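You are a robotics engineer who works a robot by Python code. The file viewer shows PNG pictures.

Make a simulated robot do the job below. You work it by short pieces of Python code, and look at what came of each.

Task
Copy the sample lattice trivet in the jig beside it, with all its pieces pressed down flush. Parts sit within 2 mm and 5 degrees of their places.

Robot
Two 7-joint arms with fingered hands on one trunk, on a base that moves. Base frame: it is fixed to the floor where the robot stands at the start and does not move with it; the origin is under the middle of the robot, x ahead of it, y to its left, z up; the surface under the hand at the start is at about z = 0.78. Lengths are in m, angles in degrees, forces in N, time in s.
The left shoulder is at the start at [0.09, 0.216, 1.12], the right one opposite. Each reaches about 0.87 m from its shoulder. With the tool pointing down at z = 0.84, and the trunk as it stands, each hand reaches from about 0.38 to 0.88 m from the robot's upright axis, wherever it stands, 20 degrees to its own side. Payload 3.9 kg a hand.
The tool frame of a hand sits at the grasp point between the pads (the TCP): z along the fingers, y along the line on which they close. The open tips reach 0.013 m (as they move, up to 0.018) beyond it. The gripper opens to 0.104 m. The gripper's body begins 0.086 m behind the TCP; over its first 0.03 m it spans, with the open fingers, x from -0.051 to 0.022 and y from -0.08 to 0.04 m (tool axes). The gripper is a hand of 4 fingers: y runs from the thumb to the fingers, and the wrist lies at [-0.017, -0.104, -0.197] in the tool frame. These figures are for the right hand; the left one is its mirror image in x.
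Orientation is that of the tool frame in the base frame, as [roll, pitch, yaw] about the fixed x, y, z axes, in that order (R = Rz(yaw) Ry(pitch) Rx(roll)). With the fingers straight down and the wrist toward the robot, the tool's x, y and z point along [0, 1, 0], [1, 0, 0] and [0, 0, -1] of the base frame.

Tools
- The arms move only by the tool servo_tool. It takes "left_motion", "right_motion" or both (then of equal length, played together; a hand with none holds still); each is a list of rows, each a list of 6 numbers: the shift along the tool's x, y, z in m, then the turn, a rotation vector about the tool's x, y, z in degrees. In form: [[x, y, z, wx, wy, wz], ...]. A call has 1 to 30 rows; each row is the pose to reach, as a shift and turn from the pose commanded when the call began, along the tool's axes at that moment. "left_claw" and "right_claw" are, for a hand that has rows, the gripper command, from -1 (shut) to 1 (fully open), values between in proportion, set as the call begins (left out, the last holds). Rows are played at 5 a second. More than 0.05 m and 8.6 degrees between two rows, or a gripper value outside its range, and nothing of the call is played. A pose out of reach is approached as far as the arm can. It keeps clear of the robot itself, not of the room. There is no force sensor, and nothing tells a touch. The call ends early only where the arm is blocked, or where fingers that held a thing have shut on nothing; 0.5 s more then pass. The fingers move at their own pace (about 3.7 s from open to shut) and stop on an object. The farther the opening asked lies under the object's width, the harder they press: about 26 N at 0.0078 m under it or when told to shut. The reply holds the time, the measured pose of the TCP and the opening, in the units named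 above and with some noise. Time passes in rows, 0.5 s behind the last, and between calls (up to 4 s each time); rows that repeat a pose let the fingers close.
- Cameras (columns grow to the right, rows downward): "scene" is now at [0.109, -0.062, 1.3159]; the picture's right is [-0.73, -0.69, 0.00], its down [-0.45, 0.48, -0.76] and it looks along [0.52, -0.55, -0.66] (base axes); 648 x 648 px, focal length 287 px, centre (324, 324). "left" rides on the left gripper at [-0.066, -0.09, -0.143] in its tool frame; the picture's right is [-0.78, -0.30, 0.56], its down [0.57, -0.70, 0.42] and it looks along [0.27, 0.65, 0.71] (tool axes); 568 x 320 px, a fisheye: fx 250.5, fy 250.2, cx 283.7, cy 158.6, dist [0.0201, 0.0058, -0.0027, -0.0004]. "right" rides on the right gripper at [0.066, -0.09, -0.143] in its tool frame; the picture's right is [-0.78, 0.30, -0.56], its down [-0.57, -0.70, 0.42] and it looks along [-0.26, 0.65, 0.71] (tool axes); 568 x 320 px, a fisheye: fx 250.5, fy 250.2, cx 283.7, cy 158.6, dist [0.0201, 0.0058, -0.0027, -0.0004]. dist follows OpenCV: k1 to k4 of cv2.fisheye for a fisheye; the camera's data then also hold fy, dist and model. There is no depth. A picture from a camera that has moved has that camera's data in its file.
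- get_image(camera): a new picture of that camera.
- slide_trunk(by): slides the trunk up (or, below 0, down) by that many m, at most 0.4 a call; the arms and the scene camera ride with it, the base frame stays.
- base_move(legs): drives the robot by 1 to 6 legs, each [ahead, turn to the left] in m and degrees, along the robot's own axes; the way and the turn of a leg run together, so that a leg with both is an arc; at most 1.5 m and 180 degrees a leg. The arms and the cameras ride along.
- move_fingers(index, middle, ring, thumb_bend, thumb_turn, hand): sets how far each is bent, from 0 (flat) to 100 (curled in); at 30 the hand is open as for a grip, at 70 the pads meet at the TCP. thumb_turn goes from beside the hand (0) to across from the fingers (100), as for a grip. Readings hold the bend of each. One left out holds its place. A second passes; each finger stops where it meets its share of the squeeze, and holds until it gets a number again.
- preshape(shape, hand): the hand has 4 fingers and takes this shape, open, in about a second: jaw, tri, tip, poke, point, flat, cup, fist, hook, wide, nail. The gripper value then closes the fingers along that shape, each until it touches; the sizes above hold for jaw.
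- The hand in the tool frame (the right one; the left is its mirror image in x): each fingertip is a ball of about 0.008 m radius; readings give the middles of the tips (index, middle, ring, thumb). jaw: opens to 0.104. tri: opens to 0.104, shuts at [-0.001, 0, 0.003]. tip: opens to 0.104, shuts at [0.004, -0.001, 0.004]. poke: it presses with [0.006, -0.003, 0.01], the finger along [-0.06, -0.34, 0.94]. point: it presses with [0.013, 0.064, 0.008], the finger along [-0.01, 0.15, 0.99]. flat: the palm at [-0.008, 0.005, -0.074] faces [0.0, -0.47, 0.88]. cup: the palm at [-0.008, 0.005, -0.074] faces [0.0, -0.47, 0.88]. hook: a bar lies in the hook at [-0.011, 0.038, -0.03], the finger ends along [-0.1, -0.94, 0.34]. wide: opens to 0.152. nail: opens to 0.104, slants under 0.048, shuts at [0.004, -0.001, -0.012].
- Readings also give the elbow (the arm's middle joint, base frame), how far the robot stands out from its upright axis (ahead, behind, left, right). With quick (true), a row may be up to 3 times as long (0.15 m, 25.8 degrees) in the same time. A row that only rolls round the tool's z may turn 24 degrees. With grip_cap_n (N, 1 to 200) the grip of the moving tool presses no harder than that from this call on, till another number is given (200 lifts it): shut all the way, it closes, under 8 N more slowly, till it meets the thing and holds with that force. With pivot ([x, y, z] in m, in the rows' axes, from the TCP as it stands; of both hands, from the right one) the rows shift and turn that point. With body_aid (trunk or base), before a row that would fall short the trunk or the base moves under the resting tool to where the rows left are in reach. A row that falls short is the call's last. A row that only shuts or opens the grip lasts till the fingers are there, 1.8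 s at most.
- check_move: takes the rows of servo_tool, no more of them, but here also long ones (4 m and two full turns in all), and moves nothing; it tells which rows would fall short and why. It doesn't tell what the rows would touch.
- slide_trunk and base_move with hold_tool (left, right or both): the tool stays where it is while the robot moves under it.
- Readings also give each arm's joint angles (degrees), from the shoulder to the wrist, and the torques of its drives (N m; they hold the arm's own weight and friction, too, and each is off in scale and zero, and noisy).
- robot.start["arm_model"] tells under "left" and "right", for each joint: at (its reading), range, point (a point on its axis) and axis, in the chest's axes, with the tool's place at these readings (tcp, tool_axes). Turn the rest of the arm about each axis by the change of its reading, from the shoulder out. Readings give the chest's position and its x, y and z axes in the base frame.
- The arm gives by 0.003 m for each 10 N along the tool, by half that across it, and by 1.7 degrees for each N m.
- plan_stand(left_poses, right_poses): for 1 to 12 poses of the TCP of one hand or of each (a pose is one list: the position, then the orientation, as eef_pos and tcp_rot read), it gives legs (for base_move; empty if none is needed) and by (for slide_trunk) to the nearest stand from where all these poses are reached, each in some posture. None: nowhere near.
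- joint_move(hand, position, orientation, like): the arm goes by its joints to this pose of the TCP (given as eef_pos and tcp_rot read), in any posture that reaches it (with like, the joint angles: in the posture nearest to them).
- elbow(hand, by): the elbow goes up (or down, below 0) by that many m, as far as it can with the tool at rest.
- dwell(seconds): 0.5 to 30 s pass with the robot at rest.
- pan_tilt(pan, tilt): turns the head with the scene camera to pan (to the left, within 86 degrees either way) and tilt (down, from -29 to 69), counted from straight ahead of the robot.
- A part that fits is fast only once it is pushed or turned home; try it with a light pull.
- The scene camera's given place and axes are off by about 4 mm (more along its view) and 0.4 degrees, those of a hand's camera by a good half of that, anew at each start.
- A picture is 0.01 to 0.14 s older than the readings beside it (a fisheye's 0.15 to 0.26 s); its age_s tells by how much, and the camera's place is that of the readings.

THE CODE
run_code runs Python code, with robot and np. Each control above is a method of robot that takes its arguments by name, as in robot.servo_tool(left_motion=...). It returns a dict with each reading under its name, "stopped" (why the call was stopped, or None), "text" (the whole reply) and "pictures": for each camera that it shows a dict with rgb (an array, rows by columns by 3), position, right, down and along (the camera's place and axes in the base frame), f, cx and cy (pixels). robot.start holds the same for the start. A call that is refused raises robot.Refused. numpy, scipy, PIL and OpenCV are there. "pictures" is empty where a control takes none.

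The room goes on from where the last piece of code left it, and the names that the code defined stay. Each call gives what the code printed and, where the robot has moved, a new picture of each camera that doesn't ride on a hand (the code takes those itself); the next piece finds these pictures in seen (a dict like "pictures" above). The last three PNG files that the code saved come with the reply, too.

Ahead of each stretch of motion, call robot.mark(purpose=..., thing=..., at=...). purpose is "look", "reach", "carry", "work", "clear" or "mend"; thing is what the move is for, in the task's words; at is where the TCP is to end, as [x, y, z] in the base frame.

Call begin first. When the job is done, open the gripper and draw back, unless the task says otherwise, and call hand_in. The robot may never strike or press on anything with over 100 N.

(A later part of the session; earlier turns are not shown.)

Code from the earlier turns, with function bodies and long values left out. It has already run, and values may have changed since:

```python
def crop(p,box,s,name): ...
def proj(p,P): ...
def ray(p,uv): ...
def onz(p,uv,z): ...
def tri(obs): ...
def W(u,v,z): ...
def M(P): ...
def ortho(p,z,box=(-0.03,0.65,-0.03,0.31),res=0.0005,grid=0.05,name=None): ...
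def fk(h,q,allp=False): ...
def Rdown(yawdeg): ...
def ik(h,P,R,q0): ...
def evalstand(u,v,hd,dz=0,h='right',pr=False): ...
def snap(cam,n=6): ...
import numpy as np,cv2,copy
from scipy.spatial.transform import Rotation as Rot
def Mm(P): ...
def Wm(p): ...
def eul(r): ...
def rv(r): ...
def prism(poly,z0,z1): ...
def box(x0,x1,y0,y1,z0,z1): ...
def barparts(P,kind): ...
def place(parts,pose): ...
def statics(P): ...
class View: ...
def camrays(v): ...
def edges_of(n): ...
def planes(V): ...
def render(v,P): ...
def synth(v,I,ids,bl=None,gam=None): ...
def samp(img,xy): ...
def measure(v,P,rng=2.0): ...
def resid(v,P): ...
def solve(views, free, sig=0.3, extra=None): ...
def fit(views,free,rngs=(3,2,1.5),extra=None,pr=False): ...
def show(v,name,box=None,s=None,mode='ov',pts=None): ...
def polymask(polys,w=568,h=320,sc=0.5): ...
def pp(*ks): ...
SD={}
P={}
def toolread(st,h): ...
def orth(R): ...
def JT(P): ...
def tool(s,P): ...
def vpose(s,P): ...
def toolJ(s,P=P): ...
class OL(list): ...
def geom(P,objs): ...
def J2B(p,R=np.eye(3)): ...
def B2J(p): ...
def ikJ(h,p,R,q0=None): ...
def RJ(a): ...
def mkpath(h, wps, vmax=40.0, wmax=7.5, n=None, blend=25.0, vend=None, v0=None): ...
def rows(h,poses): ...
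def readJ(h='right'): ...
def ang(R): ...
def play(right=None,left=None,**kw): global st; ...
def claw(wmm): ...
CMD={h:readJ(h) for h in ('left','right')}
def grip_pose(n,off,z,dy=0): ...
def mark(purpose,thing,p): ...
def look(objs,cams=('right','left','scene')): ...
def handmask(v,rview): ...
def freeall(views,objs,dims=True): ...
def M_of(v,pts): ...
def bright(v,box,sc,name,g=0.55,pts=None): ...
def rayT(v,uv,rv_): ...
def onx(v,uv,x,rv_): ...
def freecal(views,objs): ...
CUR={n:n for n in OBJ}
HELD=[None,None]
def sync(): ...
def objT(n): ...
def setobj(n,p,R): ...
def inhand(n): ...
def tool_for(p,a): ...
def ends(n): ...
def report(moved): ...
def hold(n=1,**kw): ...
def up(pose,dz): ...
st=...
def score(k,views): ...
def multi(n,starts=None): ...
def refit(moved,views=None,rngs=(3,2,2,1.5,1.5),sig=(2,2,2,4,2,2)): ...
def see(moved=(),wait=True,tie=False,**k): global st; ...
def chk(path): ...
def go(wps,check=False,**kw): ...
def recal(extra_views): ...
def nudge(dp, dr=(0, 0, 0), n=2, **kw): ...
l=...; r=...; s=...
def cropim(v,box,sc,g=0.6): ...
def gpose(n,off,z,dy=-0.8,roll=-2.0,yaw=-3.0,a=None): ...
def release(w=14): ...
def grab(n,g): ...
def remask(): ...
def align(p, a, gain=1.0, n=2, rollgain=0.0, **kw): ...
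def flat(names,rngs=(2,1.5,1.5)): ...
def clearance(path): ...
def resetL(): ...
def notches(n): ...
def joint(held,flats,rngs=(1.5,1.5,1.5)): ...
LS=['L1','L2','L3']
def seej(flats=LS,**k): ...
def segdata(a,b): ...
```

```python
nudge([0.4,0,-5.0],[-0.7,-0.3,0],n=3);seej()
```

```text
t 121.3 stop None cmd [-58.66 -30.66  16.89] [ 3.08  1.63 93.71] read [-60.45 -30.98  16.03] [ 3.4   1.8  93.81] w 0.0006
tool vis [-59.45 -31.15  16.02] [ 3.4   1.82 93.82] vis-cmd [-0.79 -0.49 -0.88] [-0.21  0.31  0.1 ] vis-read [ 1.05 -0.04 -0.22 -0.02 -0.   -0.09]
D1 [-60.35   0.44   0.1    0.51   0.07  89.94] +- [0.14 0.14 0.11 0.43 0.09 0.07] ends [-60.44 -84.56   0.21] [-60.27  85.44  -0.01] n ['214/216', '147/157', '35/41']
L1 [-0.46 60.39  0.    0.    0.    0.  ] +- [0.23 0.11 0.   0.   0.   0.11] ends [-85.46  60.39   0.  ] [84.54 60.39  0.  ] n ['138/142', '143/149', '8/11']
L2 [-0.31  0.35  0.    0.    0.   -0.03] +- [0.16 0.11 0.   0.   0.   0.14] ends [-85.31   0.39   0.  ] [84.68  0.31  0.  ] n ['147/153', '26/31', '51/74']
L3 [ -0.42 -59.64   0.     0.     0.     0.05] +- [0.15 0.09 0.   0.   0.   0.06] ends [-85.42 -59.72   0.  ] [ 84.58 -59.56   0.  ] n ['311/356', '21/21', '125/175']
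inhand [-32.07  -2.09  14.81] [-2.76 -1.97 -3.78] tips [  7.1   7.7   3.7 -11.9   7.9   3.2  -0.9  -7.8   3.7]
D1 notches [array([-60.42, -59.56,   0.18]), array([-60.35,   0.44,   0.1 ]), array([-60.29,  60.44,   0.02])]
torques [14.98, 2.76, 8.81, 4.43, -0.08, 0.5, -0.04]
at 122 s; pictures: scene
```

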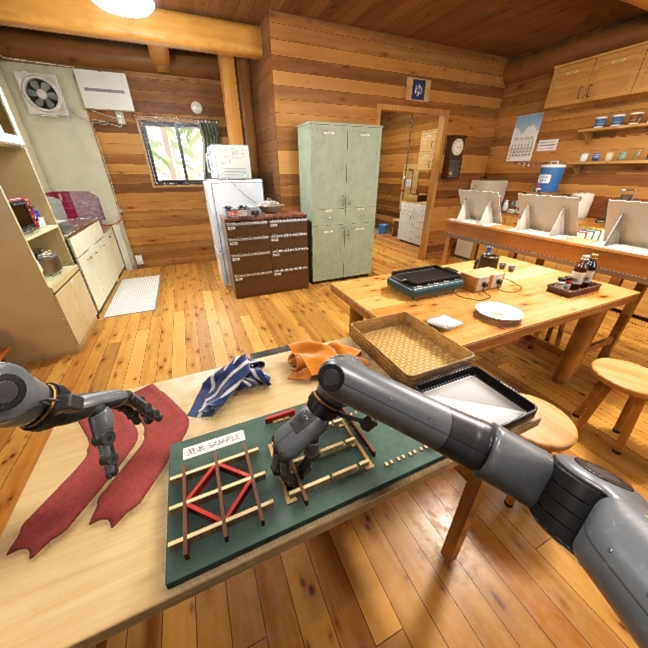

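```python
mark('work','press the left dark bar home',up(CMD['right'],-2)[0])
nudge([0,-0.2,-2.0]);seej(wait=False)
mark('clear','left dark bar',up(CMD['right'],30)[0]);play([up(CMD['right'],1.5)],right_claw=claw(13));HELD[:]=[None,None]
FL=LS+['D1'];seej(FL);sync()
g=gpose('D2',-31,17.8,dy=-0.3,roll=-3.0,yaw=-2.8);mark('reach','second dark bar in the rack',g[0])
go([up(CMD['right'],34),up(g,32),up(g,18)],check=True,blend=12);seej(FL+['D2'])
```

```text
t 122.5 stop None cmd [-58.66 -30.86  14.89] [ 3.08  1.63 93.71] read [-60.24 -31.22  15.83] [ 3.4   1.7  94.01] w 0.0007
tool vis [-59.5  -31.15  15.68] [ 3.42  1.78 93.83] vis-cmd [-0.84 -0.29  0.79] [-0.18  0.33  0.11] vis-read [ 0.74  0.07 -0.15 -0.08  0.01 -0.18]
D1 [-60.36   0.45  -0.01   0.5    0.04  89.95] +- [0.14 0.14 0.11 0.43 0.09 0.07] ends [-60.44 -84.55   0.04] [-60.28  85.45  -0.07] n ['213/216', '149/161', '36/41']
L1 [-0.37 60.35  0.    0.    0.    0.02] +- [0.24 0.11 0.   0.   0.   0.11] ends [-85.37  60.33   0.  ] [84.63 60.38  0.  ] n ['136/141', '145/150', '3/10']
L2 [-0.35  0.32  0.    0.    0.   -0.03] +- [0.17 0.11 0.   0.   0.   0.14] ends [-85.35   0.37   0.  ] [84.65  0.27  0.  ] n ['146/151', '26/31', '48/71']
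L3 [ -0.44 -59.65   0.     0.     0.     0.06] +- [0.15 0.09 0.   0.   0.   0.06] ends [-85.44 -59.75   0.  ] [ 84.56 -59.56   0.  ] n ['304/356', '21/21', '123/174']
inhand [-32.05  -2.12  14.6 ] [-2.79 -1.97 -3.78] tips [  7.1   7.7   3.7 -11.9   7.9   3.2  -0.9  -7.8   3.7]
D1 notches [array([-60.42, -59.55,   0.03]), array([-60.36,   0.45,  -0.01]), array([-60.31,  60.45,  -0.05])]
torques [13.26, 3.44, 7.89, 4.01, -0.18, 0.05, -0.08]
t 123.1 stop None cmd [-58.66 -30.86  16.39] [ 3.08  1.63 93.71] read [-60.15 -31.18  16.13] [ 3.4   1.8  93.91] w 0.0034
tool vis [-59.23 -31.22  15.84] [ 3.36  1.82 93.82] vis-cmd [-0.57 -0.37 -0.55] [-0.21  0.27  0.1 ] vis-read [ 1.01 -0.01 -0.29 -0.02 -0.04 -0.19]
L1 [-0.05 60.35  0.    0.    0.    0.02] +- [0.23 0.11 0.   0.   0.   0.11] ends [-85.05  60.32   0.  ] [84.95 60.39  0.  ] n ['138/141', '147/152', '3/12']
L2 [-0.07  0.33  0.    0.    0.   -0.02] +- [0.15 0.11 0.   0.   0.   0.15] ends [-85.07   0.36   0.  ] [84.93  0.3   0.  ] n ['148/154', '27/31', '47/71']
L3 [ -0.21 -59.65   0.     0.     0.     0.07] +- [0.14 0.09 0.   0.   0.   0.06] ends [-85.21 -59.74   0.  ] [ 84.79 -59.55   0.  ] n ['299/352', '19/21', '120/175']
D1 [-60.25   0.43   0.     0.     0.    89.91] +- [0.09 0.13 0.   0.   0.   0.06] ends [-60.38 -84.57   0.  ] [-60.12  85.43   0.  ] n ['210/214', '151/161', '36/41']
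torques [14.21, 2.36, 8.11, 4.1, -0.1, 0.23, -0.03]
t 126.6 stop None cmd [245.37 -30.62  35.8 ] [ 3.   -0.15 92.6 ] read [245.03 -30.86  36.63] [ 2.9  -0.1  93.01] w 0.0135
tool vis [245.81 -30.59  35.71] [ 2.92 -0.13 92.94] vis-cmd [ 0.44  0.03 -0.09] [-0.02 -0.08  0.34] vis-read [ 0.82  0.17 -0.82  0.03  0.02 -0.08]
L1 [-0.06 60.31  0.    0.    0.    0.  ] +- [0.3  0.11 0.   0.   0.   0.11] ends [-85.06  60.3    0.  ] [84.94 60.31  0.  ] n ['3/3', '147/151', '123/154']
L2 [-0.13  0.26  0.    0.    0.   -0.  ] +- [0.25 0.1  0.   0.   0.   0.11] ends [-85.13   0.26   0.  ] [84.87  0.26  0.  ] n ['58/71', '112/117', '130/162']
L3 [ -0.13 -59.82   0.     0.     0.    -0.01] +- [0.21 0.08 0.   0.   0.   0.08] ends [-85.13 -59.81   0.  ] [ 84.87 -59.83   0.  ] n ['104/109', '163/171', '162/184']
D1 [-60.28   0.48   0.     0.     0.    89.91] +- [0.09 0.21 0.   0.   0.   0.1 ] ends [-60.42 -84.52   0.  ] [-60.15  85.48   0.  ] n ['134/134', '245/249', '146/153']
D2 [244.99   0.27   0.     0.     0.    89.96] +- [0.08 0.16 0.   0.   0.   0.06] ends [244.93 -84.73   0.  ] [245.06  85.27   0.  ] n ['233/245', '104/108', '77/81']
torques [17.51, 7.83, 6.56, 4.14, 0.14, -0.07, 0.02]
at 127 s; pictures: scene
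```

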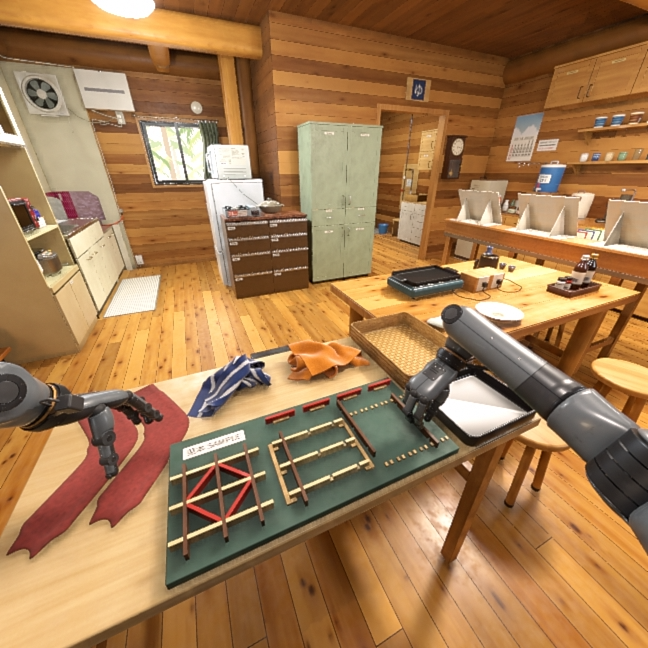

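```python
g=gpose('D2',-31,18.2,dy=-0.3,roll=-3.0,yaw=-2.8)
grab('D2',g)
tg=tool_for([-0.1,0.26,0],90);mark('carry','dark bar to the middle notches',tg[0]);sync()
go([up(CMD['right'],40),up(tg,40),up(tg,23)],check=True,blend=10);seej(FL)
```

```text
t 128.1 stop None cmd [245.27 -30.73  18.2 ] [ 3.   -0.15 92.75] read [243.36 -31.79  17.73] [ 3.   -0.1  92.61] w 0.0135
t 129.6 stop None cmd [245.27 -30.73  18.2 ] [ 3.   -0.15 92.75] read [243.81 -31.82  18.23] [ 3.   -0.1  92.51] w 0.0
fit [   0.078    0.078 9340.   ]
tool vis [243.98 -31.22  18.23] [ 2.93 -0.11 92.41] vis-cmd [-1.29 -0.49  0.03] [-0.04 -0.07 -0.34] vis-read [ 0.17  0.6   0.    0.01 -0.07 -0.1 ]
D2 [244.43   0.64   0.99  -2.33  -0.58  90.13] +- [0.17 0.14 0.17 0.5  0.15 0.11] ends [244.63 -84.36   0.13] [244.24  85.63   1.84] n ['227/239', '91/95', '63/69']
inhand [-31.78  -2.67  17.19] [-5.26 -0.58 -2.25] tips [  7.3   7.    4.  -11.1   6.8   3.6  -1.3  -9.3   3. ]
t 132.0 stop None cmd [  0.09 -31.42  40.57] [ 5.28  0.38 92.29] read [  0.2  -33.37  43.23] [ 5.1   0.3  92.51] w 0.0
tool vis [  0.24 -31.9   42.85] [ 5.24  0.14 92.36] vis-cmd [ 0.15 -0.48  2.28] [ 0.24 -0.03  0.07] vis-read [-1.18 -0.24  0.22  0.06  0.04 -0.05]
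D2 [-0.32  0.13 25.89  0.11 -1.28 90.69] +- [0.14 0.12 0.1  0.47 0.09 0.07] ends [  0.7  -84.84  24.  ] [-1.34 85.1  27.79] n ['241/244', '179/188', '44/50']
L1 [-0.09 60.37  0.    0.    0.    0.02] +- [0.21 0.09 0.   0.   0.   0.11] ends [-85.09  60.35   0.  ] [84.91 60.4   0.  ] n ['104/122', '124/130', '53/59']
L2 [-0.06  0.34  0.    0.    0.   -0.01] +- [0.16 0.08 0.   0.   0.   0.09] ends [-85.06   0.36   0.  ] [84.94  0.31  0.  ] n ['144/148', '81/87', '50/59']
L3 [ -0.18 -59.71   0.     0.     0.     0.02] +- [0.12 0.06 0.   0.   0.   0.05] ends [-85.18 -59.74   0.  ] [ 84.82 -59.68   0.  ] n ['287/353', '99/110', '140/168']
D1 [-60.3    0.39   0.     0.     0.    89.94] +- [0.09 0.15 0.   0.   0.   0.09] ends [-60.4  -84.61   0.  ] [-60.21  85.39   0.  ] n ['78/83', '238/249', '144/155']
inhand [-32.06  -2.3   16.74] [-5.13 -1.57 -1.54] tips [  7.3   7.    4.  -11.1   6.8   3.6  -1.3  -9.3   3. ]
D2 notches [array([  0.4 , -59.85,  24.55]), array([-0.32,  0.13, 25.89]), array([-1.04, 60.11, 27.23])]
torques [14.67, 4.0, 8.79, 4.16, 0.11, 0.33, -0.02]
at 133 s; pictures: scene
```

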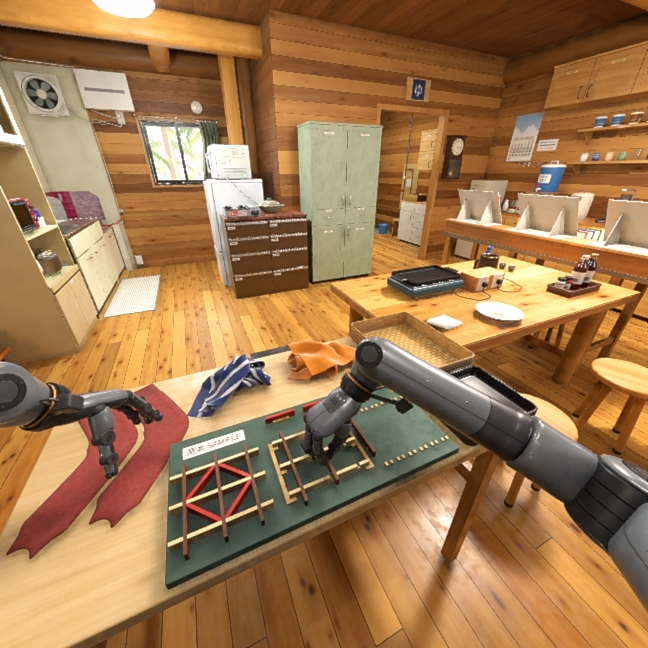

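```python
align([-0.12,0.33,20.0],90,gain=0.95,n=3);seej(FL)
```

```text
t 133.6 stop None cmd [ -0.08 -30.86  35.35] [ 5.32  1.59 91.64] read [  0.   -31.38  36.33] [ 5.3   1.4  92.01] w 0.0
tool vis [  0.02 -30.81  36.81] [ 5.27  1.33 91.84] vis-cmd [0.1  0.05 1.46] [ 0.26 -0.04  0.2 ] vis-read [ 0.01  0.35  0.27 -0.03 -0.03 -0.18]
D2 [ 0.31  0.48 19.16  0.47 -0.22 88.57] +- [0.14 0.12 0.1  0.46 0.09 0.07] ends [ -1.81 -84.5   18.83] [ 2.43 85.45 19.49] n ['240/247', '171/187', '38/40']
L1 [-0.03 60.36  0.    0.    0.    0.03] +- [0.29 0.09 0.   0.   0.   0.11] ends [-85.03  60.32   0.  ] [84.97 60.4   0.  ] n ['100/110', '126/132', '50/55']
L2 [-0.12  0.32  0.    0.    0.   -0.02] +- [0.15 0.08 0.   0.   0.   0.09] ends [-85.12   0.35   0.  ] [84.88  0.28  0.  ] n ['140/144', '71/84', '46/52']
L3 [ -0.26 -59.75   0.     0.     0.     0.04] +- [0.12 0.06 0.   0.   0.   0.04] ends [-85.26 -59.8    0.  ] [ 84.74 -59.69   0.  ] n ['295/360', '94/101', '141/166']
D1 [-60.28   0.47   0.     0.     0.    89.92] +- [0.08 0.15 0.   0.   0.   0.09] ends [-60.4  -84.53   0.  ] [-60.17  85.47   0.  ] n ['79/82', '238/249', '145/155']
inhand [-31.67  -2.85  16.73] [-4.73 -1.85 -3.11] tips [  6.6   8.2   4.9 -11.1   6.8   3.6  -0.3  -8.8   2.5]
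D2 notches [array([ -1.18, -59.51,  18.92]), array([ 0.31,  0.48, 19.16]), array([ 1.81, 60.46, 19.39])]
torques [15.09, 4.14, 8.53, 4.21, 0.1, 0.31, 0.03]
at 134 s; pictures: scene
```

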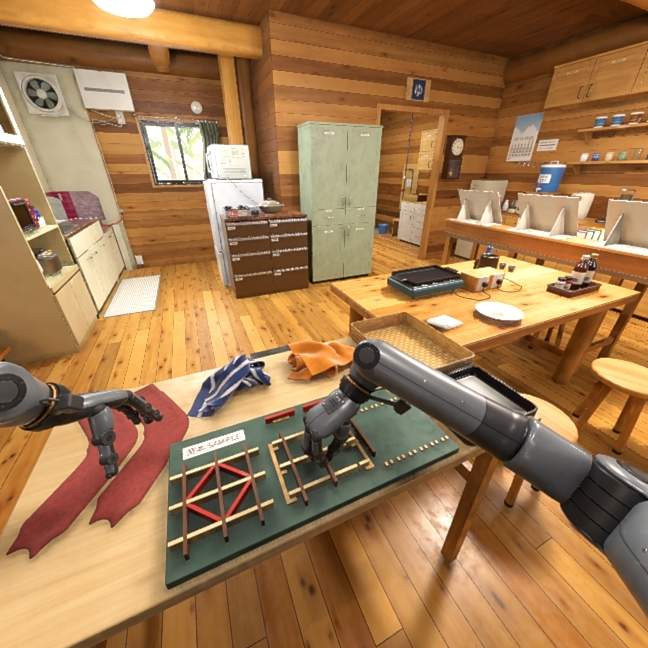

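```python
align([-0.14,0.32,19.2],90,gain=1.0,n=2);seej(FL)
```

```text
t 134.9 stop None cmd [  0.24 -30.95  35.52] [ 5.33  1.82 93.07] read [  2.3  -31.92  35.53] [ 5.5   1.8  93.11] w 0.0
tool vis [  1.06 -31.09  36.5 ] [ 5.53  1.73 93.18] vis-cmd [ 0.83 -0.15  0.98] [0.08 0.2  0.1 ] vis-read [-0.92  0.86  0.66 -0.03  0.02 -0.04]
D2 [ 0.4   0.24 18.75  0.64 -0.13 90.12] +- [0.14 0.12 0.1  0.46 0.09 0.07] ends [  0.57 -84.76  18.55] [ 0.23 85.24 18.94] n ['242/247', '167/185', '43/51']
L1 [-0.13 60.36  0.    0.    0.    0.03] +- [0.25 0.09 0.   0.   0.   0.11] ends [-85.13  60.31   0.  ] [84.87 60.4   0.  ] n ['100/113', '127/132', '53/60']
L2 [-0.19  0.32  0.    0.    0.   -0.02] +- [0.15 0.08 0.   0.   0.   0.09] ends [-85.19   0.34   0.  ] [84.81  0.29  0.  ] n ['142/145', '73/84', '45/51']
L3 [ -0.26 -59.72   0.     0.     0.     0.03] +- [0.12 0.06 0.   0.   0.   0.04] ends [-85.26 -59.76   0.  ] [ 84.74 -59.68   0.  ] n ['300/345', '94/101', '138/165']
D1 [-60.29   0.47   0.     0.     0.    89.92] +- [0.08 0.15 0.   0.   0.   0.09] ends [-60.41 -84.53   0.  ] [-60.17  85.47   0.  ] n ['73/76', '240/249', '143/153']
inhand [-31.84  -2.69  16.61] [-4.79 -2.15 -2.87] tips [  6.6   8.2   4.9 -11.1   6.8   3.6  -0.3  -8.8   2.5]
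D2 notches [array([  0.52, -59.76,  18.61]), array([ 0.4 ,  0.24, 18.75]), array([ 0.28, 60.24, 18.88])]
torques [15.2, 3.58, 8.4, 4.21, 0.15, 0.32, 0.01]
at 135 s; pictures: scene
```

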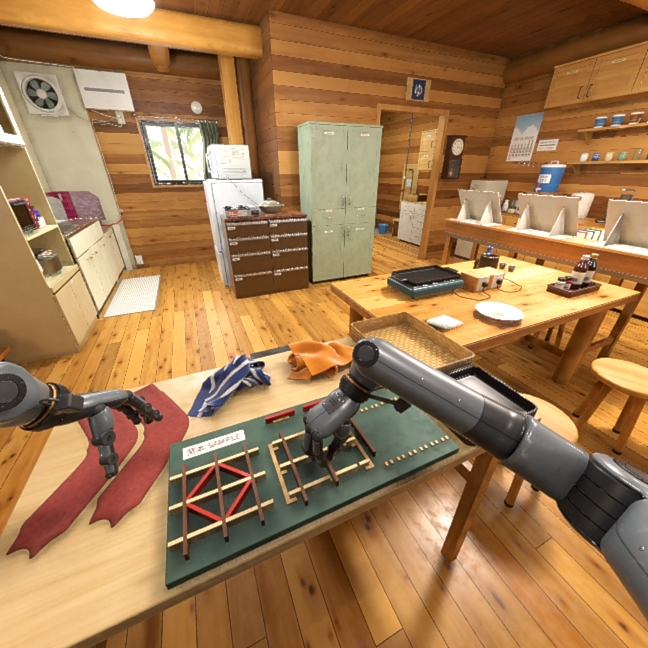

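```python
nudge([0,0,-3.0],n=2);seej(FL)
```

```text
t 136.1 stop None cmd [  0.24 -30.95  32.52] [ 5.33  1.82 93.07] read [  0.67 -31.42  33.53] [ 5.6   1.7  93.21] w 0.0
tool vis [  0.88 -30.75  33.95] [ 5.51  1.75 93.18] vis-cmd [0.64 0.2  1.44] [0.06 0.18 0.11] vis-read [ 0.3   0.72  0.52  0.04  0.11 -0.13]
D2 [ 0.2   0.62 16.13  0.52 -0.1  90.13] +- [0.14 0.12 0.1  0.47 0.09 0.07] ends [  0.4  -84.38  15.99] [-0.   85.62 16.28] n ['232/244', '171/186', '43/50']
L1 [-0.18 60.39  0.    0.    0.    0.06] +- [0.25 0.09 0.   0.   0.   0.11] ends [-85.18  60.31   0.  ] [84.82 60.48  0.  ] n ['96/112', '130/131', '53/58']
L2 [-0.19  0.35  0.    0.    0.    0.  ] +- [0.15 0.08 0.   0.   0.   0.09] ends [-85.19   0.35   0.  ] [84.81  0.36  0.  ] n ['143/144', '74/84', '43/49']
L3 [ -0.3  -59.7    0.     0.     0.     0.03] +- [0.11 0.06 0.   0.   0.   0.04] ends [-85.3  -59.74   0.  ] [ 84.7  -59.65   0.  ] n ['306/351', '85/92', '138/166']
D1 [-60.27   0.45   0.     0.     0.    89.92] +- [0.08 0.14 0.   0.   0.   0.09] ends [-60.39 -84.55   0.  ] [-60.15  85.45   0.  ] n ['78/80', '239/249', '145/154']
inhand [-31.89  -2.68  16.67] [-4.89 -2.14 -2.86] tips [  6.6   8.2   4.9 -11.1   6.8   3.6  -0.3  -8.8   2.5]
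D2 notches [array([  0.34, -59.38,  16.03]), array([ 0.2 ,  0.62, 16.13]), array([ 0.06, 60.62, 16.24])]
torques [15.14, 3.62, 8.37, 4.29, 0.15, 0.28, 0.0]
at 137 s; pictures: scene
```

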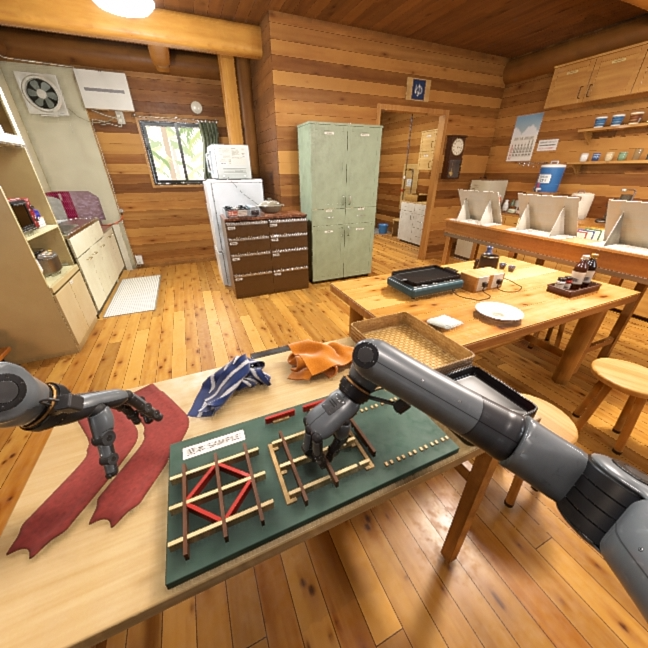

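```python
nudge([-0.4,-0.25,-6.0],n=3);seej(FL)
```

```text
t 137.5 stop None cmd [ -0.16 -31.2   26.52] [ 5.33  1.82 93.07] read [ -0.08 -31.96  29.63] [ 5.4   1.8  93.31] w 0.0
tool vis [  0.45 -30.73  27.42] [ 5.51  1.76 93.19] vis-cmd [0.62 0.46 0.91] [0.05 0.18 0.11] vis-read [ 0.54  1.23 -2.11  0.03  0.11 -0.13]
D2 [-0.2   0.6   9.52  0.41 -0.04 90.11] +- [0.16 0.13 0.1  0.52 0.09 0.07] ends [ -0.04 -84.4    9.47] [-0.36 85.6   9.58] n ['212/233', '166/173', '35/41']
L1 [-0.05 60.36  0.    0.    0.    0.03] +- [0.26 0.09 0.   0.   0.   0.11] ends [-85.05  60.32   0.  ] [84.95 60.4   0.  ] n ['110/117', '130/132', '50/56']
L2 [-0.18  0.26  0.    0.    0.   -0.01] +- [0.14 0.08 0.   0.   0.   0.09] ends [-85.18   0.28   0.  ] [84.82  0.25  0.  ] n ['140/143', '78/80', '44/47']
L3 [ -0.3  -59.63   0.     0.     0.     0.02] +- [0.11 0.05 0.   0.   0.   0.04] ends [-85.3  -59.66   0.  ] [ 84.7 -59.6   0. ] n ['323/366', '84/88', '149/171']
D1 [-60.3    0.33   0.     0.     0.    89.9 ] +- [0.09 0.14 0.   0.   0.   0.09] ends [-60.44 -84.67   0.  ] [-60.15  85.33   0.  ] n ['77/79', '234/245', '141/153']
inhand [-31.85  -2.71  16.75] [-5.   -2.08 -2.89] tips [  6.6   8.2   4.9 -11.1   6.8   3.6  -0.3  -8.8   2.5]
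D2 notches [array([ -0.09, -59.4 ,   9.49]), array([-0.2 ,  0.6 ,  9.52]), array([-0.31, 60.6 ,  9.56])]
torques [15.24, 3.55, 8.63, 4.24, 0.12, 0.3, 0.01]
at 138 s; pictures: scene
```

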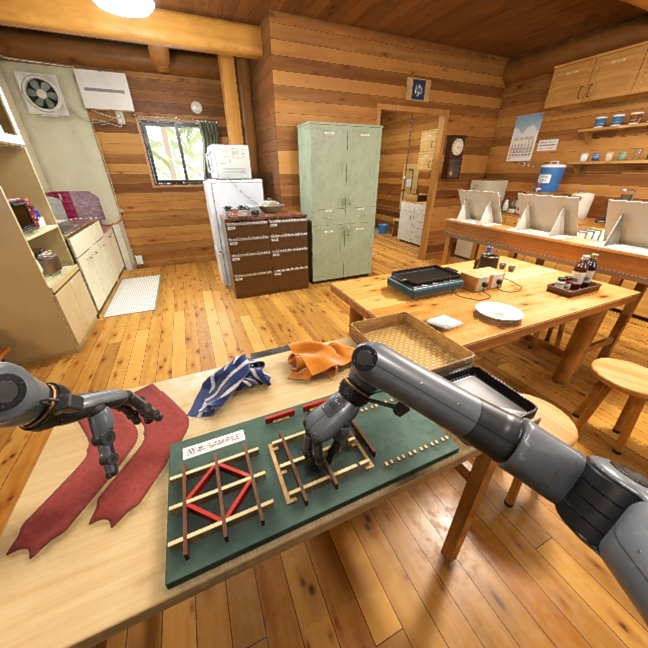

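```python
nudge([0,-0.15,-2.6],n=2);seej(FL)
```

```text
t 138.7 stop None cmd [ -0.16 -31.35  23.92] [ 5.33  1.82 93.07] read [ -1.34 -31.31  25.13] [ 5.5   1.9  93.31] w 0.0
tool vis [ -0.09 -31.36  24.96] [ 5.54  1.73 93.19] vis-cmd [ 0.07 -0.02  1.04] [0.07 0.22 0.11] vis-read [ 1.15 -0.1  -0.27 -0.03 -0.06 -0.13]
D2 [-0.67  0.03  7.3   0.5  -0.25 90.07] +- [0.16 0.14 0.1  0.53 0.09 0.08] ends [ -0.57 -84.97   6.92] [-0.78 85.03  7.67] n ['208/227', '153/161', '36/42']
L1 [-0.26 60.15  0.    0.    0.    0.03] +- [0.24 0.09 0.   0.   0.   0.11] ends [-85.26  60.11   0.  ] [84.74 60.19  0.  ] n ['118/122', '133/134', '50/55']
L2 [-0.33  0.16  0.    0.    0.   -0.02] +- [0.14 0.08 0.   0.   0.   0.09] ends [-85.33   0.18   0.  ] [84.67  0.13  0.  ] n ['141/146', '76/77', '41/43']
L3 [ -0.38 -59.89   0.     0.     0.     0.02] +- [0.11 0.05 0.   0.   0.   0.04] ends [-85.38 -59.91   0.  ] [ 84.62 -59.86   0.  ] n ['319/365', '78/84', '147/166']
D1 [-60.27   0.28   0.     0.     0.    89.95] +- [0.09 0.15 0.   0.   0.   0.09] ends [-60.34 -84.72   0.  ] [-60.19  85.28   0.  ] n ['74/76', '234/246', '146/155']
inhand [-31.9   -2.77  16.51] [-4.94 -2.27 -2.91] tips [  6.6   8.2   4.9 -11.1   6.8   3.6  -0.3  -8.8   2.5]
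D2 notches [array([ -0.6 , -59.97,   7.03]), array([-0.67,  0.03,  7.3 ]), array([-0.75, 60.03,  7.56])]
torques [15.1, 3.98, 8.46, 4.26, 0.18, 0.27, 0.01]
at 139 s; pictures: scene
```

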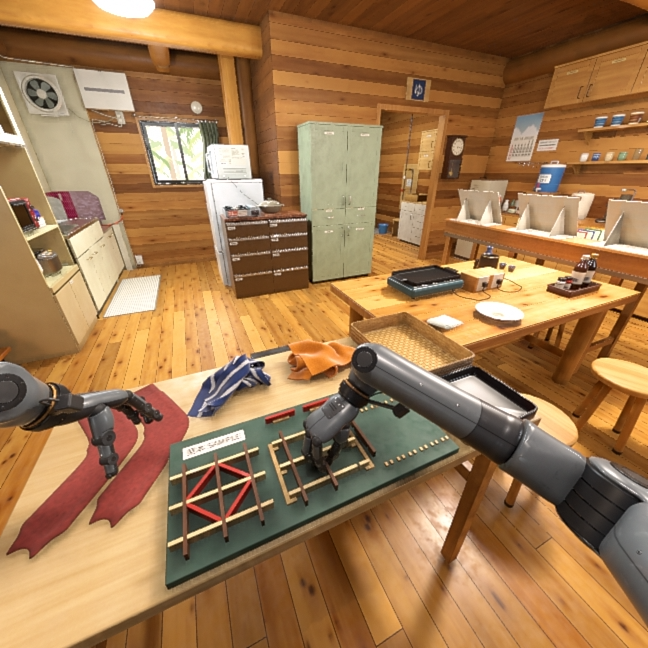

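```python
mark('work','press the middle dark bar home',up(CMD['right'],-8)[0])
nudge([0.4,0,-8.8],[-0.25,-0.2,0],n=4);seej(FL)
assert max(e[2] for e in ends('D2'))<0.6
mark('clear','middle dark bar',up(CMD['right'],30)[0]);release(13);FL=FL+['D2']
g=gpose('D3',-11,19.6,dy=-0.3,roll=-3.0,yaw=-2.6);mark('reach','last dark bar beside the jig',g[0])
CMD['right']=up(CMD['right'],1.0)
go([up(CMD['right'],34),up(g,30),up(g,18)],check=True,blend=12);seej(FL+['D3']);show(r,'a.png')
```

```text
t 140.3 stop None cmd [  0.18 -31.27  15.25] [ 5.14  2.08 93.06] read [  0.76 -31.38  18.83] [ 5.    2.   93.31] w 0.0
tool vis [  0.94 -31.34  17.71] [ 5.09  1.94 93.2 ] vis-cmd [ 0.77 -0.07  2.46] [ 0.14 -0.04  0.14] vis-read [ 0.18  0.04 -1.02  0.05  0.1  -0.12]
D2 [ 0.39 -0.08  0.05  0.35  0.04 89.98] +- [0.14 0.14 0.1  0.45 0.09 0.07] ends [  0.37 -85.08   0.11] [ 0.41 84.92 -0.01] n ['209/217', '144/155', '34/40']
L1 [ 0.15 60.17  0.    0.    0.    0.14] +- [0.22 0.09 0.   0.   0.   0.11] ends [-84.85  59.96   0.  ] [85.15 60.37  0.  ] n ['134/136', '137/139', '56/58']
L2 [ 0.28 -0.05  0.    0.    0.    0.14] +- [0.13 0.08 0.   0.   0.   0.09] ends [-84.72  -0.25   0.  ] [85.28  0.16  0.  ] n ['133/138', '78/79', '44/45']
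L3 [  0.15 -60.17   0.     0.     0.     0.13] +- [0.11 0.05 0.   0.   0.   0.04] ends [-84.85 -60.37   0.  ] [ 85.15 -59.98   0.  ] n ['339/386', '77/82', '146/171']
D1 [-59.7   -0.11   0.     0.     0.    89.91] +- [0.09 0.14 0.   0.   0.   0.09] ends [-59.83 -85.11   0.  ] [-59.57  84.89   0.  ] n ['75/77', '229/245', '146/153']
inhand [-31.82  -2.66  16.43] [-4.63 -2.17 -3.03] tips [  6.6   8.2   4.9 -11.1   6.8   3.6  -0.3  -8.8   2.5]
D2 notches [array([  0.37, -60.08,   0.09]), array([ 0.39, -0.08,  0.05]), array([ 0.41, 59.92,  0.  ])]
torques [14.28, 4.88, 7.43, 3.56, -0.26, -0.16, -0.02]
t 142.2 stop None cmd [  0.18 -31.27  15.25] [ 5.14  2.08 93.06] read [  1.59 -31.79  16.93] [ 5.1   1.9  93.31] w 0.0147
t 143.8 stop None cmd [105.42  25.68  37.6 ] [ 3.   -0.14 93.86] read [106.71  26.02  36.53] [ 3.2  -0.4  94.01] w 0.0142
tool vis [106.48  25.89  36.8 ] [ 3.05 -0.44 93.88] vis-cmd [ 1.05  0.21 -0.8 ] [0.3  0.07 0.02] vis-read [ 0.08 -0.11  0.27  0.03  0.05 -0.03]
L1 [ 0.26 60.1   0.    0.    0.    0.05] +- [0.31 0.11 0.   0.   0.   0.12] ends [-84.74  60.03   0.  ] [85.26 60.17  0.  ] n ['0/0', '136/139', '125/136']
L2 [ 0.27 -0.14  0.    0.    0.    0.12] +- [0.17 0.06 0.   0.   0.   0.06] ends [-84.73  -0.32   0.  ] [85.27  0.04  0.  ] n ['198/219', '115/116', '133/154']
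L3 [  0.32 -60.22   0.     0.     0.     0.12] +- [0.16 0.06 0.   0.   0.   0.06] ends [-84.68 -60.39   0.  ] [ 85.32 -60.04   0.  ] n ['185/191', '140/156', '152/173']
D1 [-59.69  -0.09   0.     0.     0.    89.92] +- [0.08 0.18 0.   0.   0.   0.09] ends [-59.82 -85.09   0.  ] [-59.57  84.91   0.  ] n ['185/188', '233/247', '146/153']
D2 [ 0.52 -0.07  0.    0.    0.   89.97] +- [0.09 0.16 0.   0.   0.   0.1 ] ends [  0.47 -85.07   0.  ] [ 0.56 84.93  0.  ] n ['187/189', '194/222', '139/146']
D3 [104.82  36.5    0.     0.     0.    91.2 ] +- [0.08 0.14 0.   0.   0.   0.06] ends [106.6  -48.48   0.  ] [103.04 121.48   0.  ] n ['233/270', '146/148', '56/58']
torques [17.0, 5.7, 7.01, 4.45, 0.14, 0.09, 0.02]
at 144 s; pictures: scene, a.png
```

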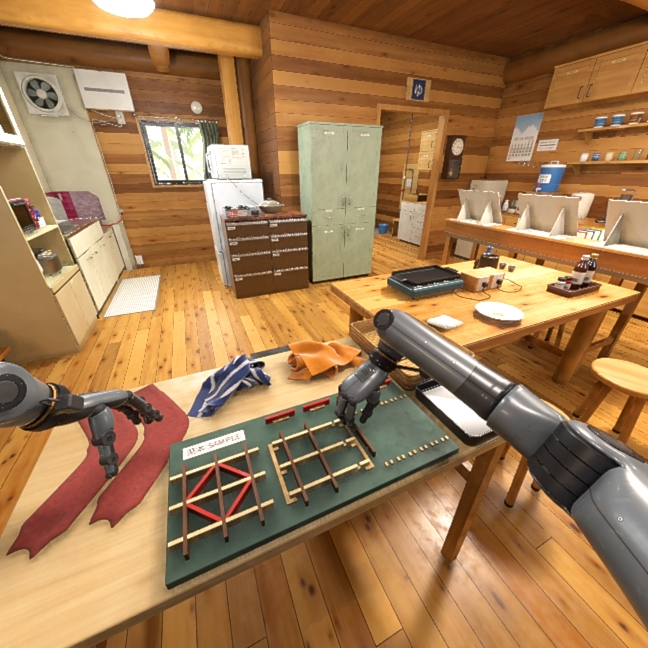

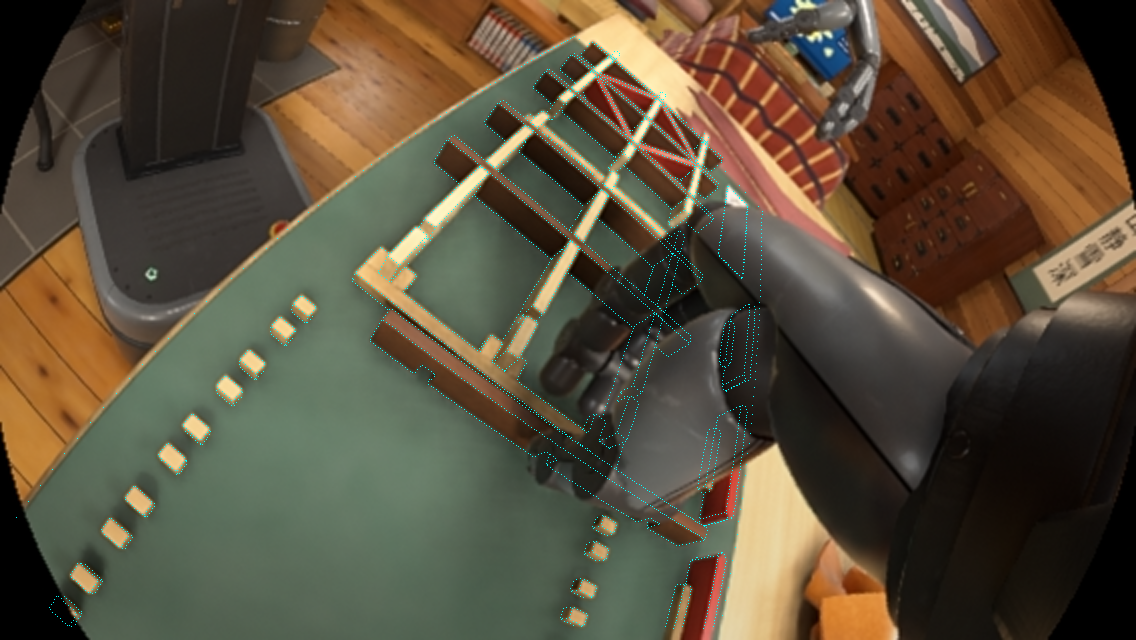

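```python
g=gpose('D3',-11,19.8,dy=-0.3,roll=-3.0,yaw=-2.6)
grab('D3',g)
tg=tool_for([60.28,0,0],90);mark('carry','dark bar to the right notches',tg[0]);sync()
go([up(CMD['right'],32),up(tg,32),up(tg,24)],check=True,blend=8);seej(FL)
```

```text
t 145.2 stop None cmd [105.35  25.51  19.8 ] [ 3.   -0.14 93.79] read [105.77  25.18  20.03] [ 3.2   0.1  93.91] w 0.0142
t 146.7 stop None cmd [105.35  25.51  19.8 ] [ 3.   -0.14 93.79] read [105.86  25.22  20.23] [ 3.    0.2  94.01] w 0.0
fit [    0.08     0.08 10012.  ]
tool vis [106.33  25.15  21.11] [ 2.99  0.08 93.86] vis-cmd [ 0.98 -0.35  1.31] [-0.22 -0.02  0.07] vis-read [ 0.47 -0.07  0.88  0.12  0.   -0.15]
D3 [106.03  36.82   1.11  -1.16  -0.82  91.43] +- [0.12 0.12 0.12 0.38 0.1  0.07] ends [108.15 -48.14  -0.11] [103.91 121.79   2.33] n ['253/268', '138/144', '51/52']
inhand [-11.69  -1.53  19.93] [-4.15 -1.03 -2.38] tips [  6.6   7.2   4.9 -10.5   7.4   3.6  -0.4  -9.2   2.2]
t 148.1 stop None cmd [ 60.7  -11.39  44.16] [ 4.19  0.86 92.45] read [ 60.15 -12.55  44.53] [ 3.8   1.   92.41] w 0.0
tool vis [ 60.17 -12.61  44.96] [ 3.96  0.98 92.35] vis-cmd [-0.53 -1.22  0.8 ] [-0.11 -0.23 -0.09] vis-read [-0.22 -0.27  0.03  0.02 -0.04 -0.06]
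D3 [60.38 -0.84 24.51 -0.59 -0.83 90.05] +- [0.12 0.12 0.1  0.42 0.09 0.07] ends [ 60.45 -85.83  23.28] [60.3  84.15 25.74] n ['257/267', '153/166', '45/58']
L1 [ 0.35 60.14  0.    0.    0.    0.07] +- [0.17 0.09 0.   0.   0.   0.09] ends [-84.65  60.03   0.  ] [85.35 60.25  0.  ] n ['67/73', '134/136', '94/99']
L2 [ 0.27 -0.07  0.    0.    0.    0.12] +- [0.25 0.09 0.   0.   0.   0.08] ends [-84.73  -0.25   0.  ] [85.27  0.11  0.  ] n ['30/35', '101/103', '93/105']
L3 [  0.4  -60.22   0.     0.     0.     0.1 ] +- [0.14 0.06 0.   0.   0.   0.05] ends [-84.6  -60.37   0.  ] [ 85.4  -60.07   0.  ] n ['188/190', '135/148', '137/159']
D1 [-59.72  -0.09   0.     0.     0.    89.91] +- [0.08 0.18 0.   0.   0.   0.09] ends [-59.85 -85.09   0.  ] [-59.59  84.91   0.  ] n ['118/118', '221/247', '148/155']
D2 [ 0.5  -0.07  0.    0.    0.   89.94] +- [0.1  0.16 0.   0.   0.   0.1 ] ends [  0.41 -85.07   0.  ] [ 0.59 84.93  0.  ] n ['120/120', '204/222', '139/144']
inhand [-12.1   -2.09  20.15] [-4.51 -1.96 -2.18] tips [  6.6   7.2   4.9 -10.5   7.4   3.6  -0.4  -9.2   2.2]
D3 notches [array([ 60.43, -60.83,  23.65]), array([60.38, -0.84, 24.51]), array([60.32, 59.15, 25.38])]
torques [16.35, 4.33, 8.39, 3.69, 0.15, 0.2, -0.01]
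at 149 s; pictures: scene
```

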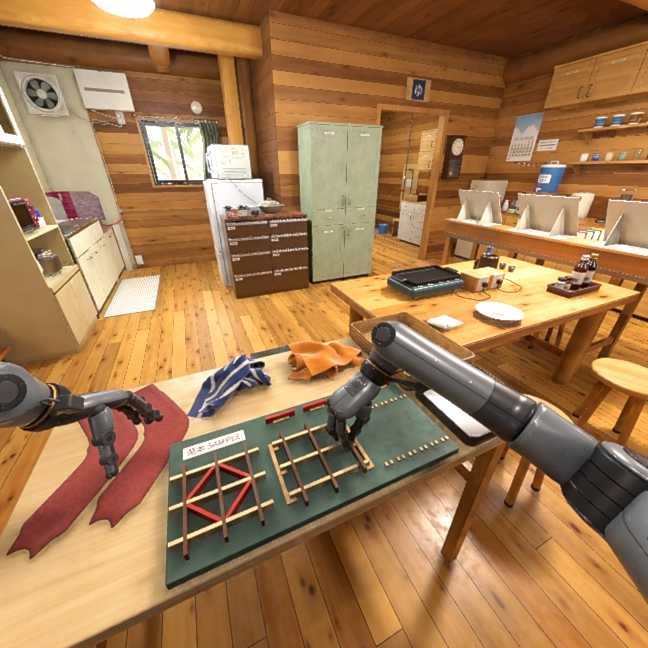

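```python
_report=report
def report(moved):
    T,R=toolJ(r);print('tool vis',T.round(2),ang(R).round(2),'vis-cmd',(T-CMD['right'][0]).round(2),Rot.from_matrix(R@CMD['right'][1].T).as_rotvec(degrees=True).round(2))
    short=[]
    for n in moved:
        k=CUR[n]
        if np.all(P[k][2:5]==0): short.append('%s %s'%(n,P[k][[0,1,5]].round(2)))
        else: print(n,P[k].round(2),'+-',SD[k].round(2),'ends',*ends(n),'n',['%d/%d'%((v.m['NM']==k).sum(),v.nall.get(k,0)) for v in (r,l,s)])
    if short: print('; '.join(short))
    if HELD[0]:
        HELD[1]=inhand(HELD[0]);print('inhand',HELD[1][0].round(2),Rot.from_matrix(RJ(0)@HELD[1][1]).as_euler('xyz',degrees=True).round(2),'tips',np.array(st['right_fingertips'])[[0,1,3]].ravel()*1000)
align([60.34,0.05,20.3],90,gain=0.8,n=3,rollgain=0.8);seej(FL)
```

```text
t 149.7 stop None cmd [ 60.79 -10.44  40.08] [ 4.6   1.5  92.42] read [ 60.23 -10.45  39.23] [ 4.6   1.2  92.51] w 0.0
tool vis [ 59.63 -10.17  39.52] [ 4.67  1.25 92.38] vis-cmd [-1.17  0.27 -0.56] [ 0.25  0.08 -0.04]
D3 [59.6   1.43 19.01  0.03 -0.52 90.06] +- [0.12 0.12 0.1  0.43 0.09 0.07] ends [ 59.69 -83.57  18.24] [59.52 86.42 19.77] n ['261/268', '161/170', '43/57']
L1 [ 0.37 60.15  0.09]; L2 [ 0.31 -0.07  0.1 ]; L3 [  0.37 -60.23   0.09]; D1 [-59.69  -0.08  89.9 ]; D2 [ 0.51 -0.03 89.95]
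inhand [-12.03  -2.1   20.15] [-4.58 -1.95 -2.17] tips [  6.6   7.2   4.9 -10.5   7.4   3.6  -0.4  -9.2   2.2]
D3 notches [array([ 59.66, -58.57,  18.47]), array([59.6 ,  1.43, 19.01]), array([59.54, 61.43, 19.55])]
torques [16.13, 5.06, 8.11, 4.26, 0.17, 0.18, 0.01]
at 150 s; pictures: scene
```

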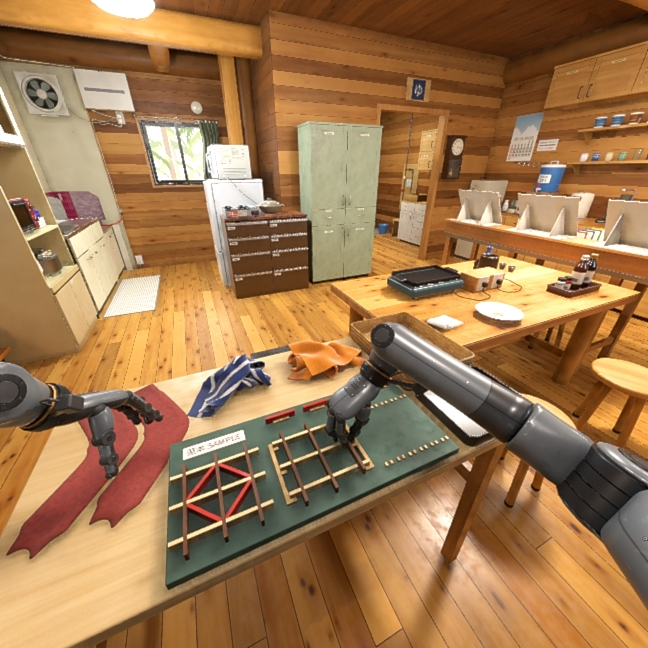

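```python
nudge([0.55,-0.95,0.0],n=2);seej(FL)
```

```text
t 150.8 stop None cmd [ 61.34 -11.39  40.08] [ 4.6   1.5  92.42] read [ 59.99 -11.42  39.13] [ 4.6   1.2  92.41] w 0.0
tool vis [ 60.37 -11.34  39.4 ] [ 4.66  1.22 92.34] vis-cmd [-0.97  0.05 -0.69] [ 0.28  0.07 -0.07]
D3 [60.33  0.09 18.84  0.14  0.22 90.83] +- [0.12 0.12 0.1  0.43 0.09 0.07] ends [ 61.57 -84.9   19.17] [59.09 85.08 18.51] n ['254/263', '161/167', '46/61']
L1 [ 0.31 60.15  0.09]; L2 [ 0.3  -0.07  0.11]; L3 [  0.41 -60.23   0.09]; D1 [-59.69  -0.07  89.91]; D2 [ 0.51 -0.03 89.95]
inhand [-11.86  -2.07  20.2 ] [-4.49 -1.12 -1.42] tips [  6.9   6.9   4.3 -10.5   7.4   3.6  -0.4  -9.2   2.2]
D3 notches [array([ 61.2 , -59.9 ,  19.08]), array([60.33,  0.09, 18.84]), array([59.45, 60.09, 18.61])]
torques [16.21, 4.22, 8.24, 4.06, 0.16, 0.18, 0.0]
at 151 s; pictures: scene
```

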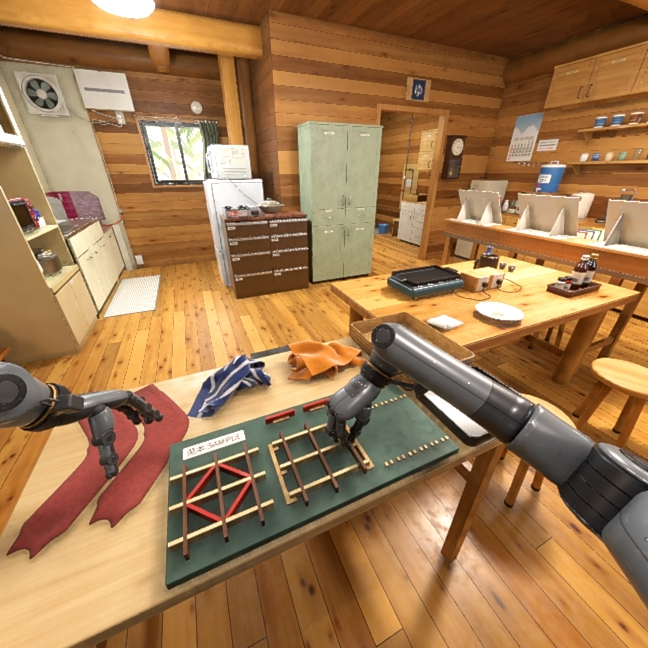

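```python
def tnudge(dp,dr=(0,0,0),n=2,**kw):
    p,R=CMD['right'];go([(p+dp,rv(np.array(dr,float))@R)],n=n,**kw)
tnudge([0,0,-3],[0,0,-0.9],n=3);seej(FL)
```

```text
t 152.1 stop None cmd [ 61.34 -11.39  37.08] [ 4.6   1.5  91.52] read [ 61.34 -11.28  36.03] [ 4.8   1.3  91.61] w 0.0
tool vis [ 60.78 -11.36  36.96] [ 4.67  1.27 91.58] vis-cmd [-0.57  0.02 -0.12] [0.23 0.08 0.06]
D3 [60.89  0.04 16.4   0.13  0.28 90.06] +- [0.12 0.12 0.1  0.43 0.09 0.07] ends [ 60.98 -84.96  16.81] [60.8  85.04 15.99] n ['250/260', '162/169', '47/60']
L1 [ 0.34 60.16  0.1 ]; L2 [ 0.24 -0.07  0.11]; L3 [  0.32 -60.21   0.09]; D1 [-59.68  -0.06  89.9 ]; D2 [ 0.52 -0.04 89.94]
inhand [-11.85  -2.08  20.2 ] [-4.51 -1.11 -1.43] tips [  6.9   6.9   4.3 -10.5   7.4   3.6  -0.4  -9.2   2.2]
D3 notches [array([ 60.96, -59.96,  16.69]), array([60.89,  0.04, 16.4 ]), array([60.83, 60.04, 16.11])]
torques [16.03, 4.73, 8.29, 3.94, 0.15, 0.2, 0.01]
at 153 s; pictures: scene
```

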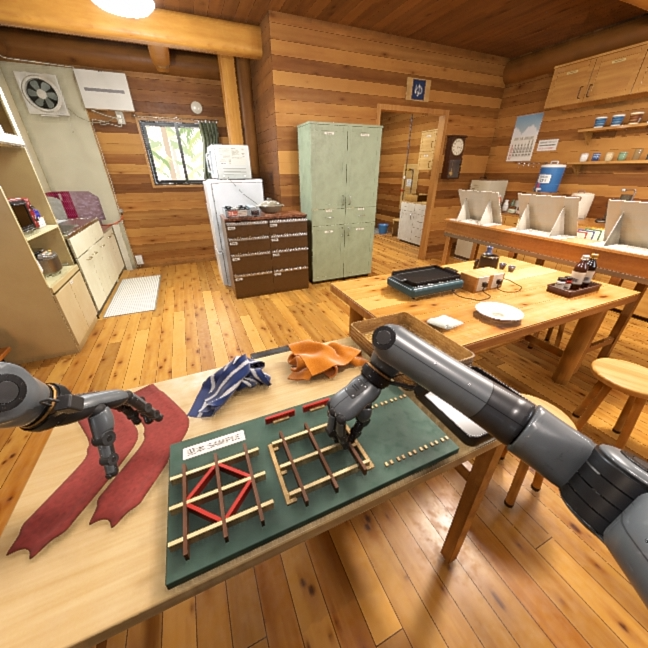

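```python
tnudge([-0.4,0,-5.6],n=3);seej(FL)
```

```text
t 153.5 stop None cmd [ 60.94 -11.39  31.48] [ 4.6   1.5  91.52] read [ 60.11 -11.7   31.83] [ 4.8   1.2  91.61] w 0.0
tool vis [ 59.26 -11.41  32.01] [ 4.7   1.22 91.59] vis-cmd [-1.69 -0.02  0.53] [0.28 0.11 0.07]
D3 [59.44  0.09 11.62  0.29 -0.03 89.88] +- [0.13 0.14 0.1  0.45 0.09 0.07] ends [ 59.25 -84.91  11.58] [59.62 85.09 11.66] n ['232/251', '156/167', '50/53']
L1 [ 0.37 59.97  0.  ]; L2 [ 0.19  0.2  -0.03]; L3 [  0.32 -60.21   0.05]; D1 [-59.7   -0.09  89.92]; D2 [ 0.53 -0.12 89.95]
inhand [-11.92  -2.14  20.04] [-4.37 -1.38 -1.61] tips [  6.9   6.9   4.3 -10.5   7.4   3.6  -0.4  -9.2   2.2]
D3 notches [array([ 59.31, -59.91,  11.59]), array([59.44,  0.09, 11.62]), array([59.57, 60.09, 11.64])]
torques [15.12, 5.04, 7.63, 3.93, 0.01, 0.2, 0.0]
at 154 s; pictures: scene
```

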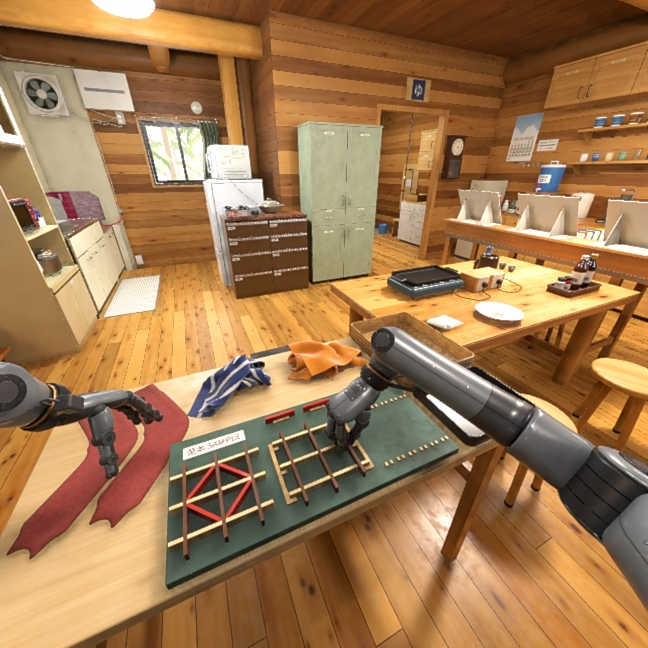

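```python
tnudge([0.5,-0.45,0.3],[1.5,0,0.1],n=3);seej(FL)
```

```text
t 154.8 stop None cmd [ 61.44 -11.84  31.78] [ 4.56  0.   91.62] read [ 59.96 -12.63  30.93] [ 4.6   0.1  91.61] w 0.0
tool vis [ 59.48 -12.24  31.72] [ 4.71  0.01 91.62] vis-cmd [-1.96 -0.4  -0.06] [-0.01  0.15 -0.  ]
D3 [59.73 -0.48 11.57  0.25 -1.39 89.31] +- [0.13 0.14 0.1  0.46 0.09 0.07] ends [ 58.7  -85.45   9.51] [60.76 84.49 13.64] n ['235/255', '150/166', '52/53']
L1 [ 0.34 59.65  0.01]; L2 [ 0.32 -0.37 -0.05]; L3 [  0.3  -60.44  -0.02]; D1 [-59.7   -0.17  89.92]; D2 [ 0.54 -0.17 89.98]
inhand [-11.75  -2.23  20.03] [-4.46 -1.59 -2.19] tips [  6.9   6.9   4.3 -10.5   7.4   3.6  -0.4  -9.2   2.2]
D3 notches [array([ 59.  , -60.45,  10.12]), array([59.73, -0.48, 11.57]), array([60.46, 59.5 , 13.03])]
torques [15.15, 4.96, 7.14, 3.64, -0.09, 0.0, 0.03]
at 155 s; pictures: scene
```

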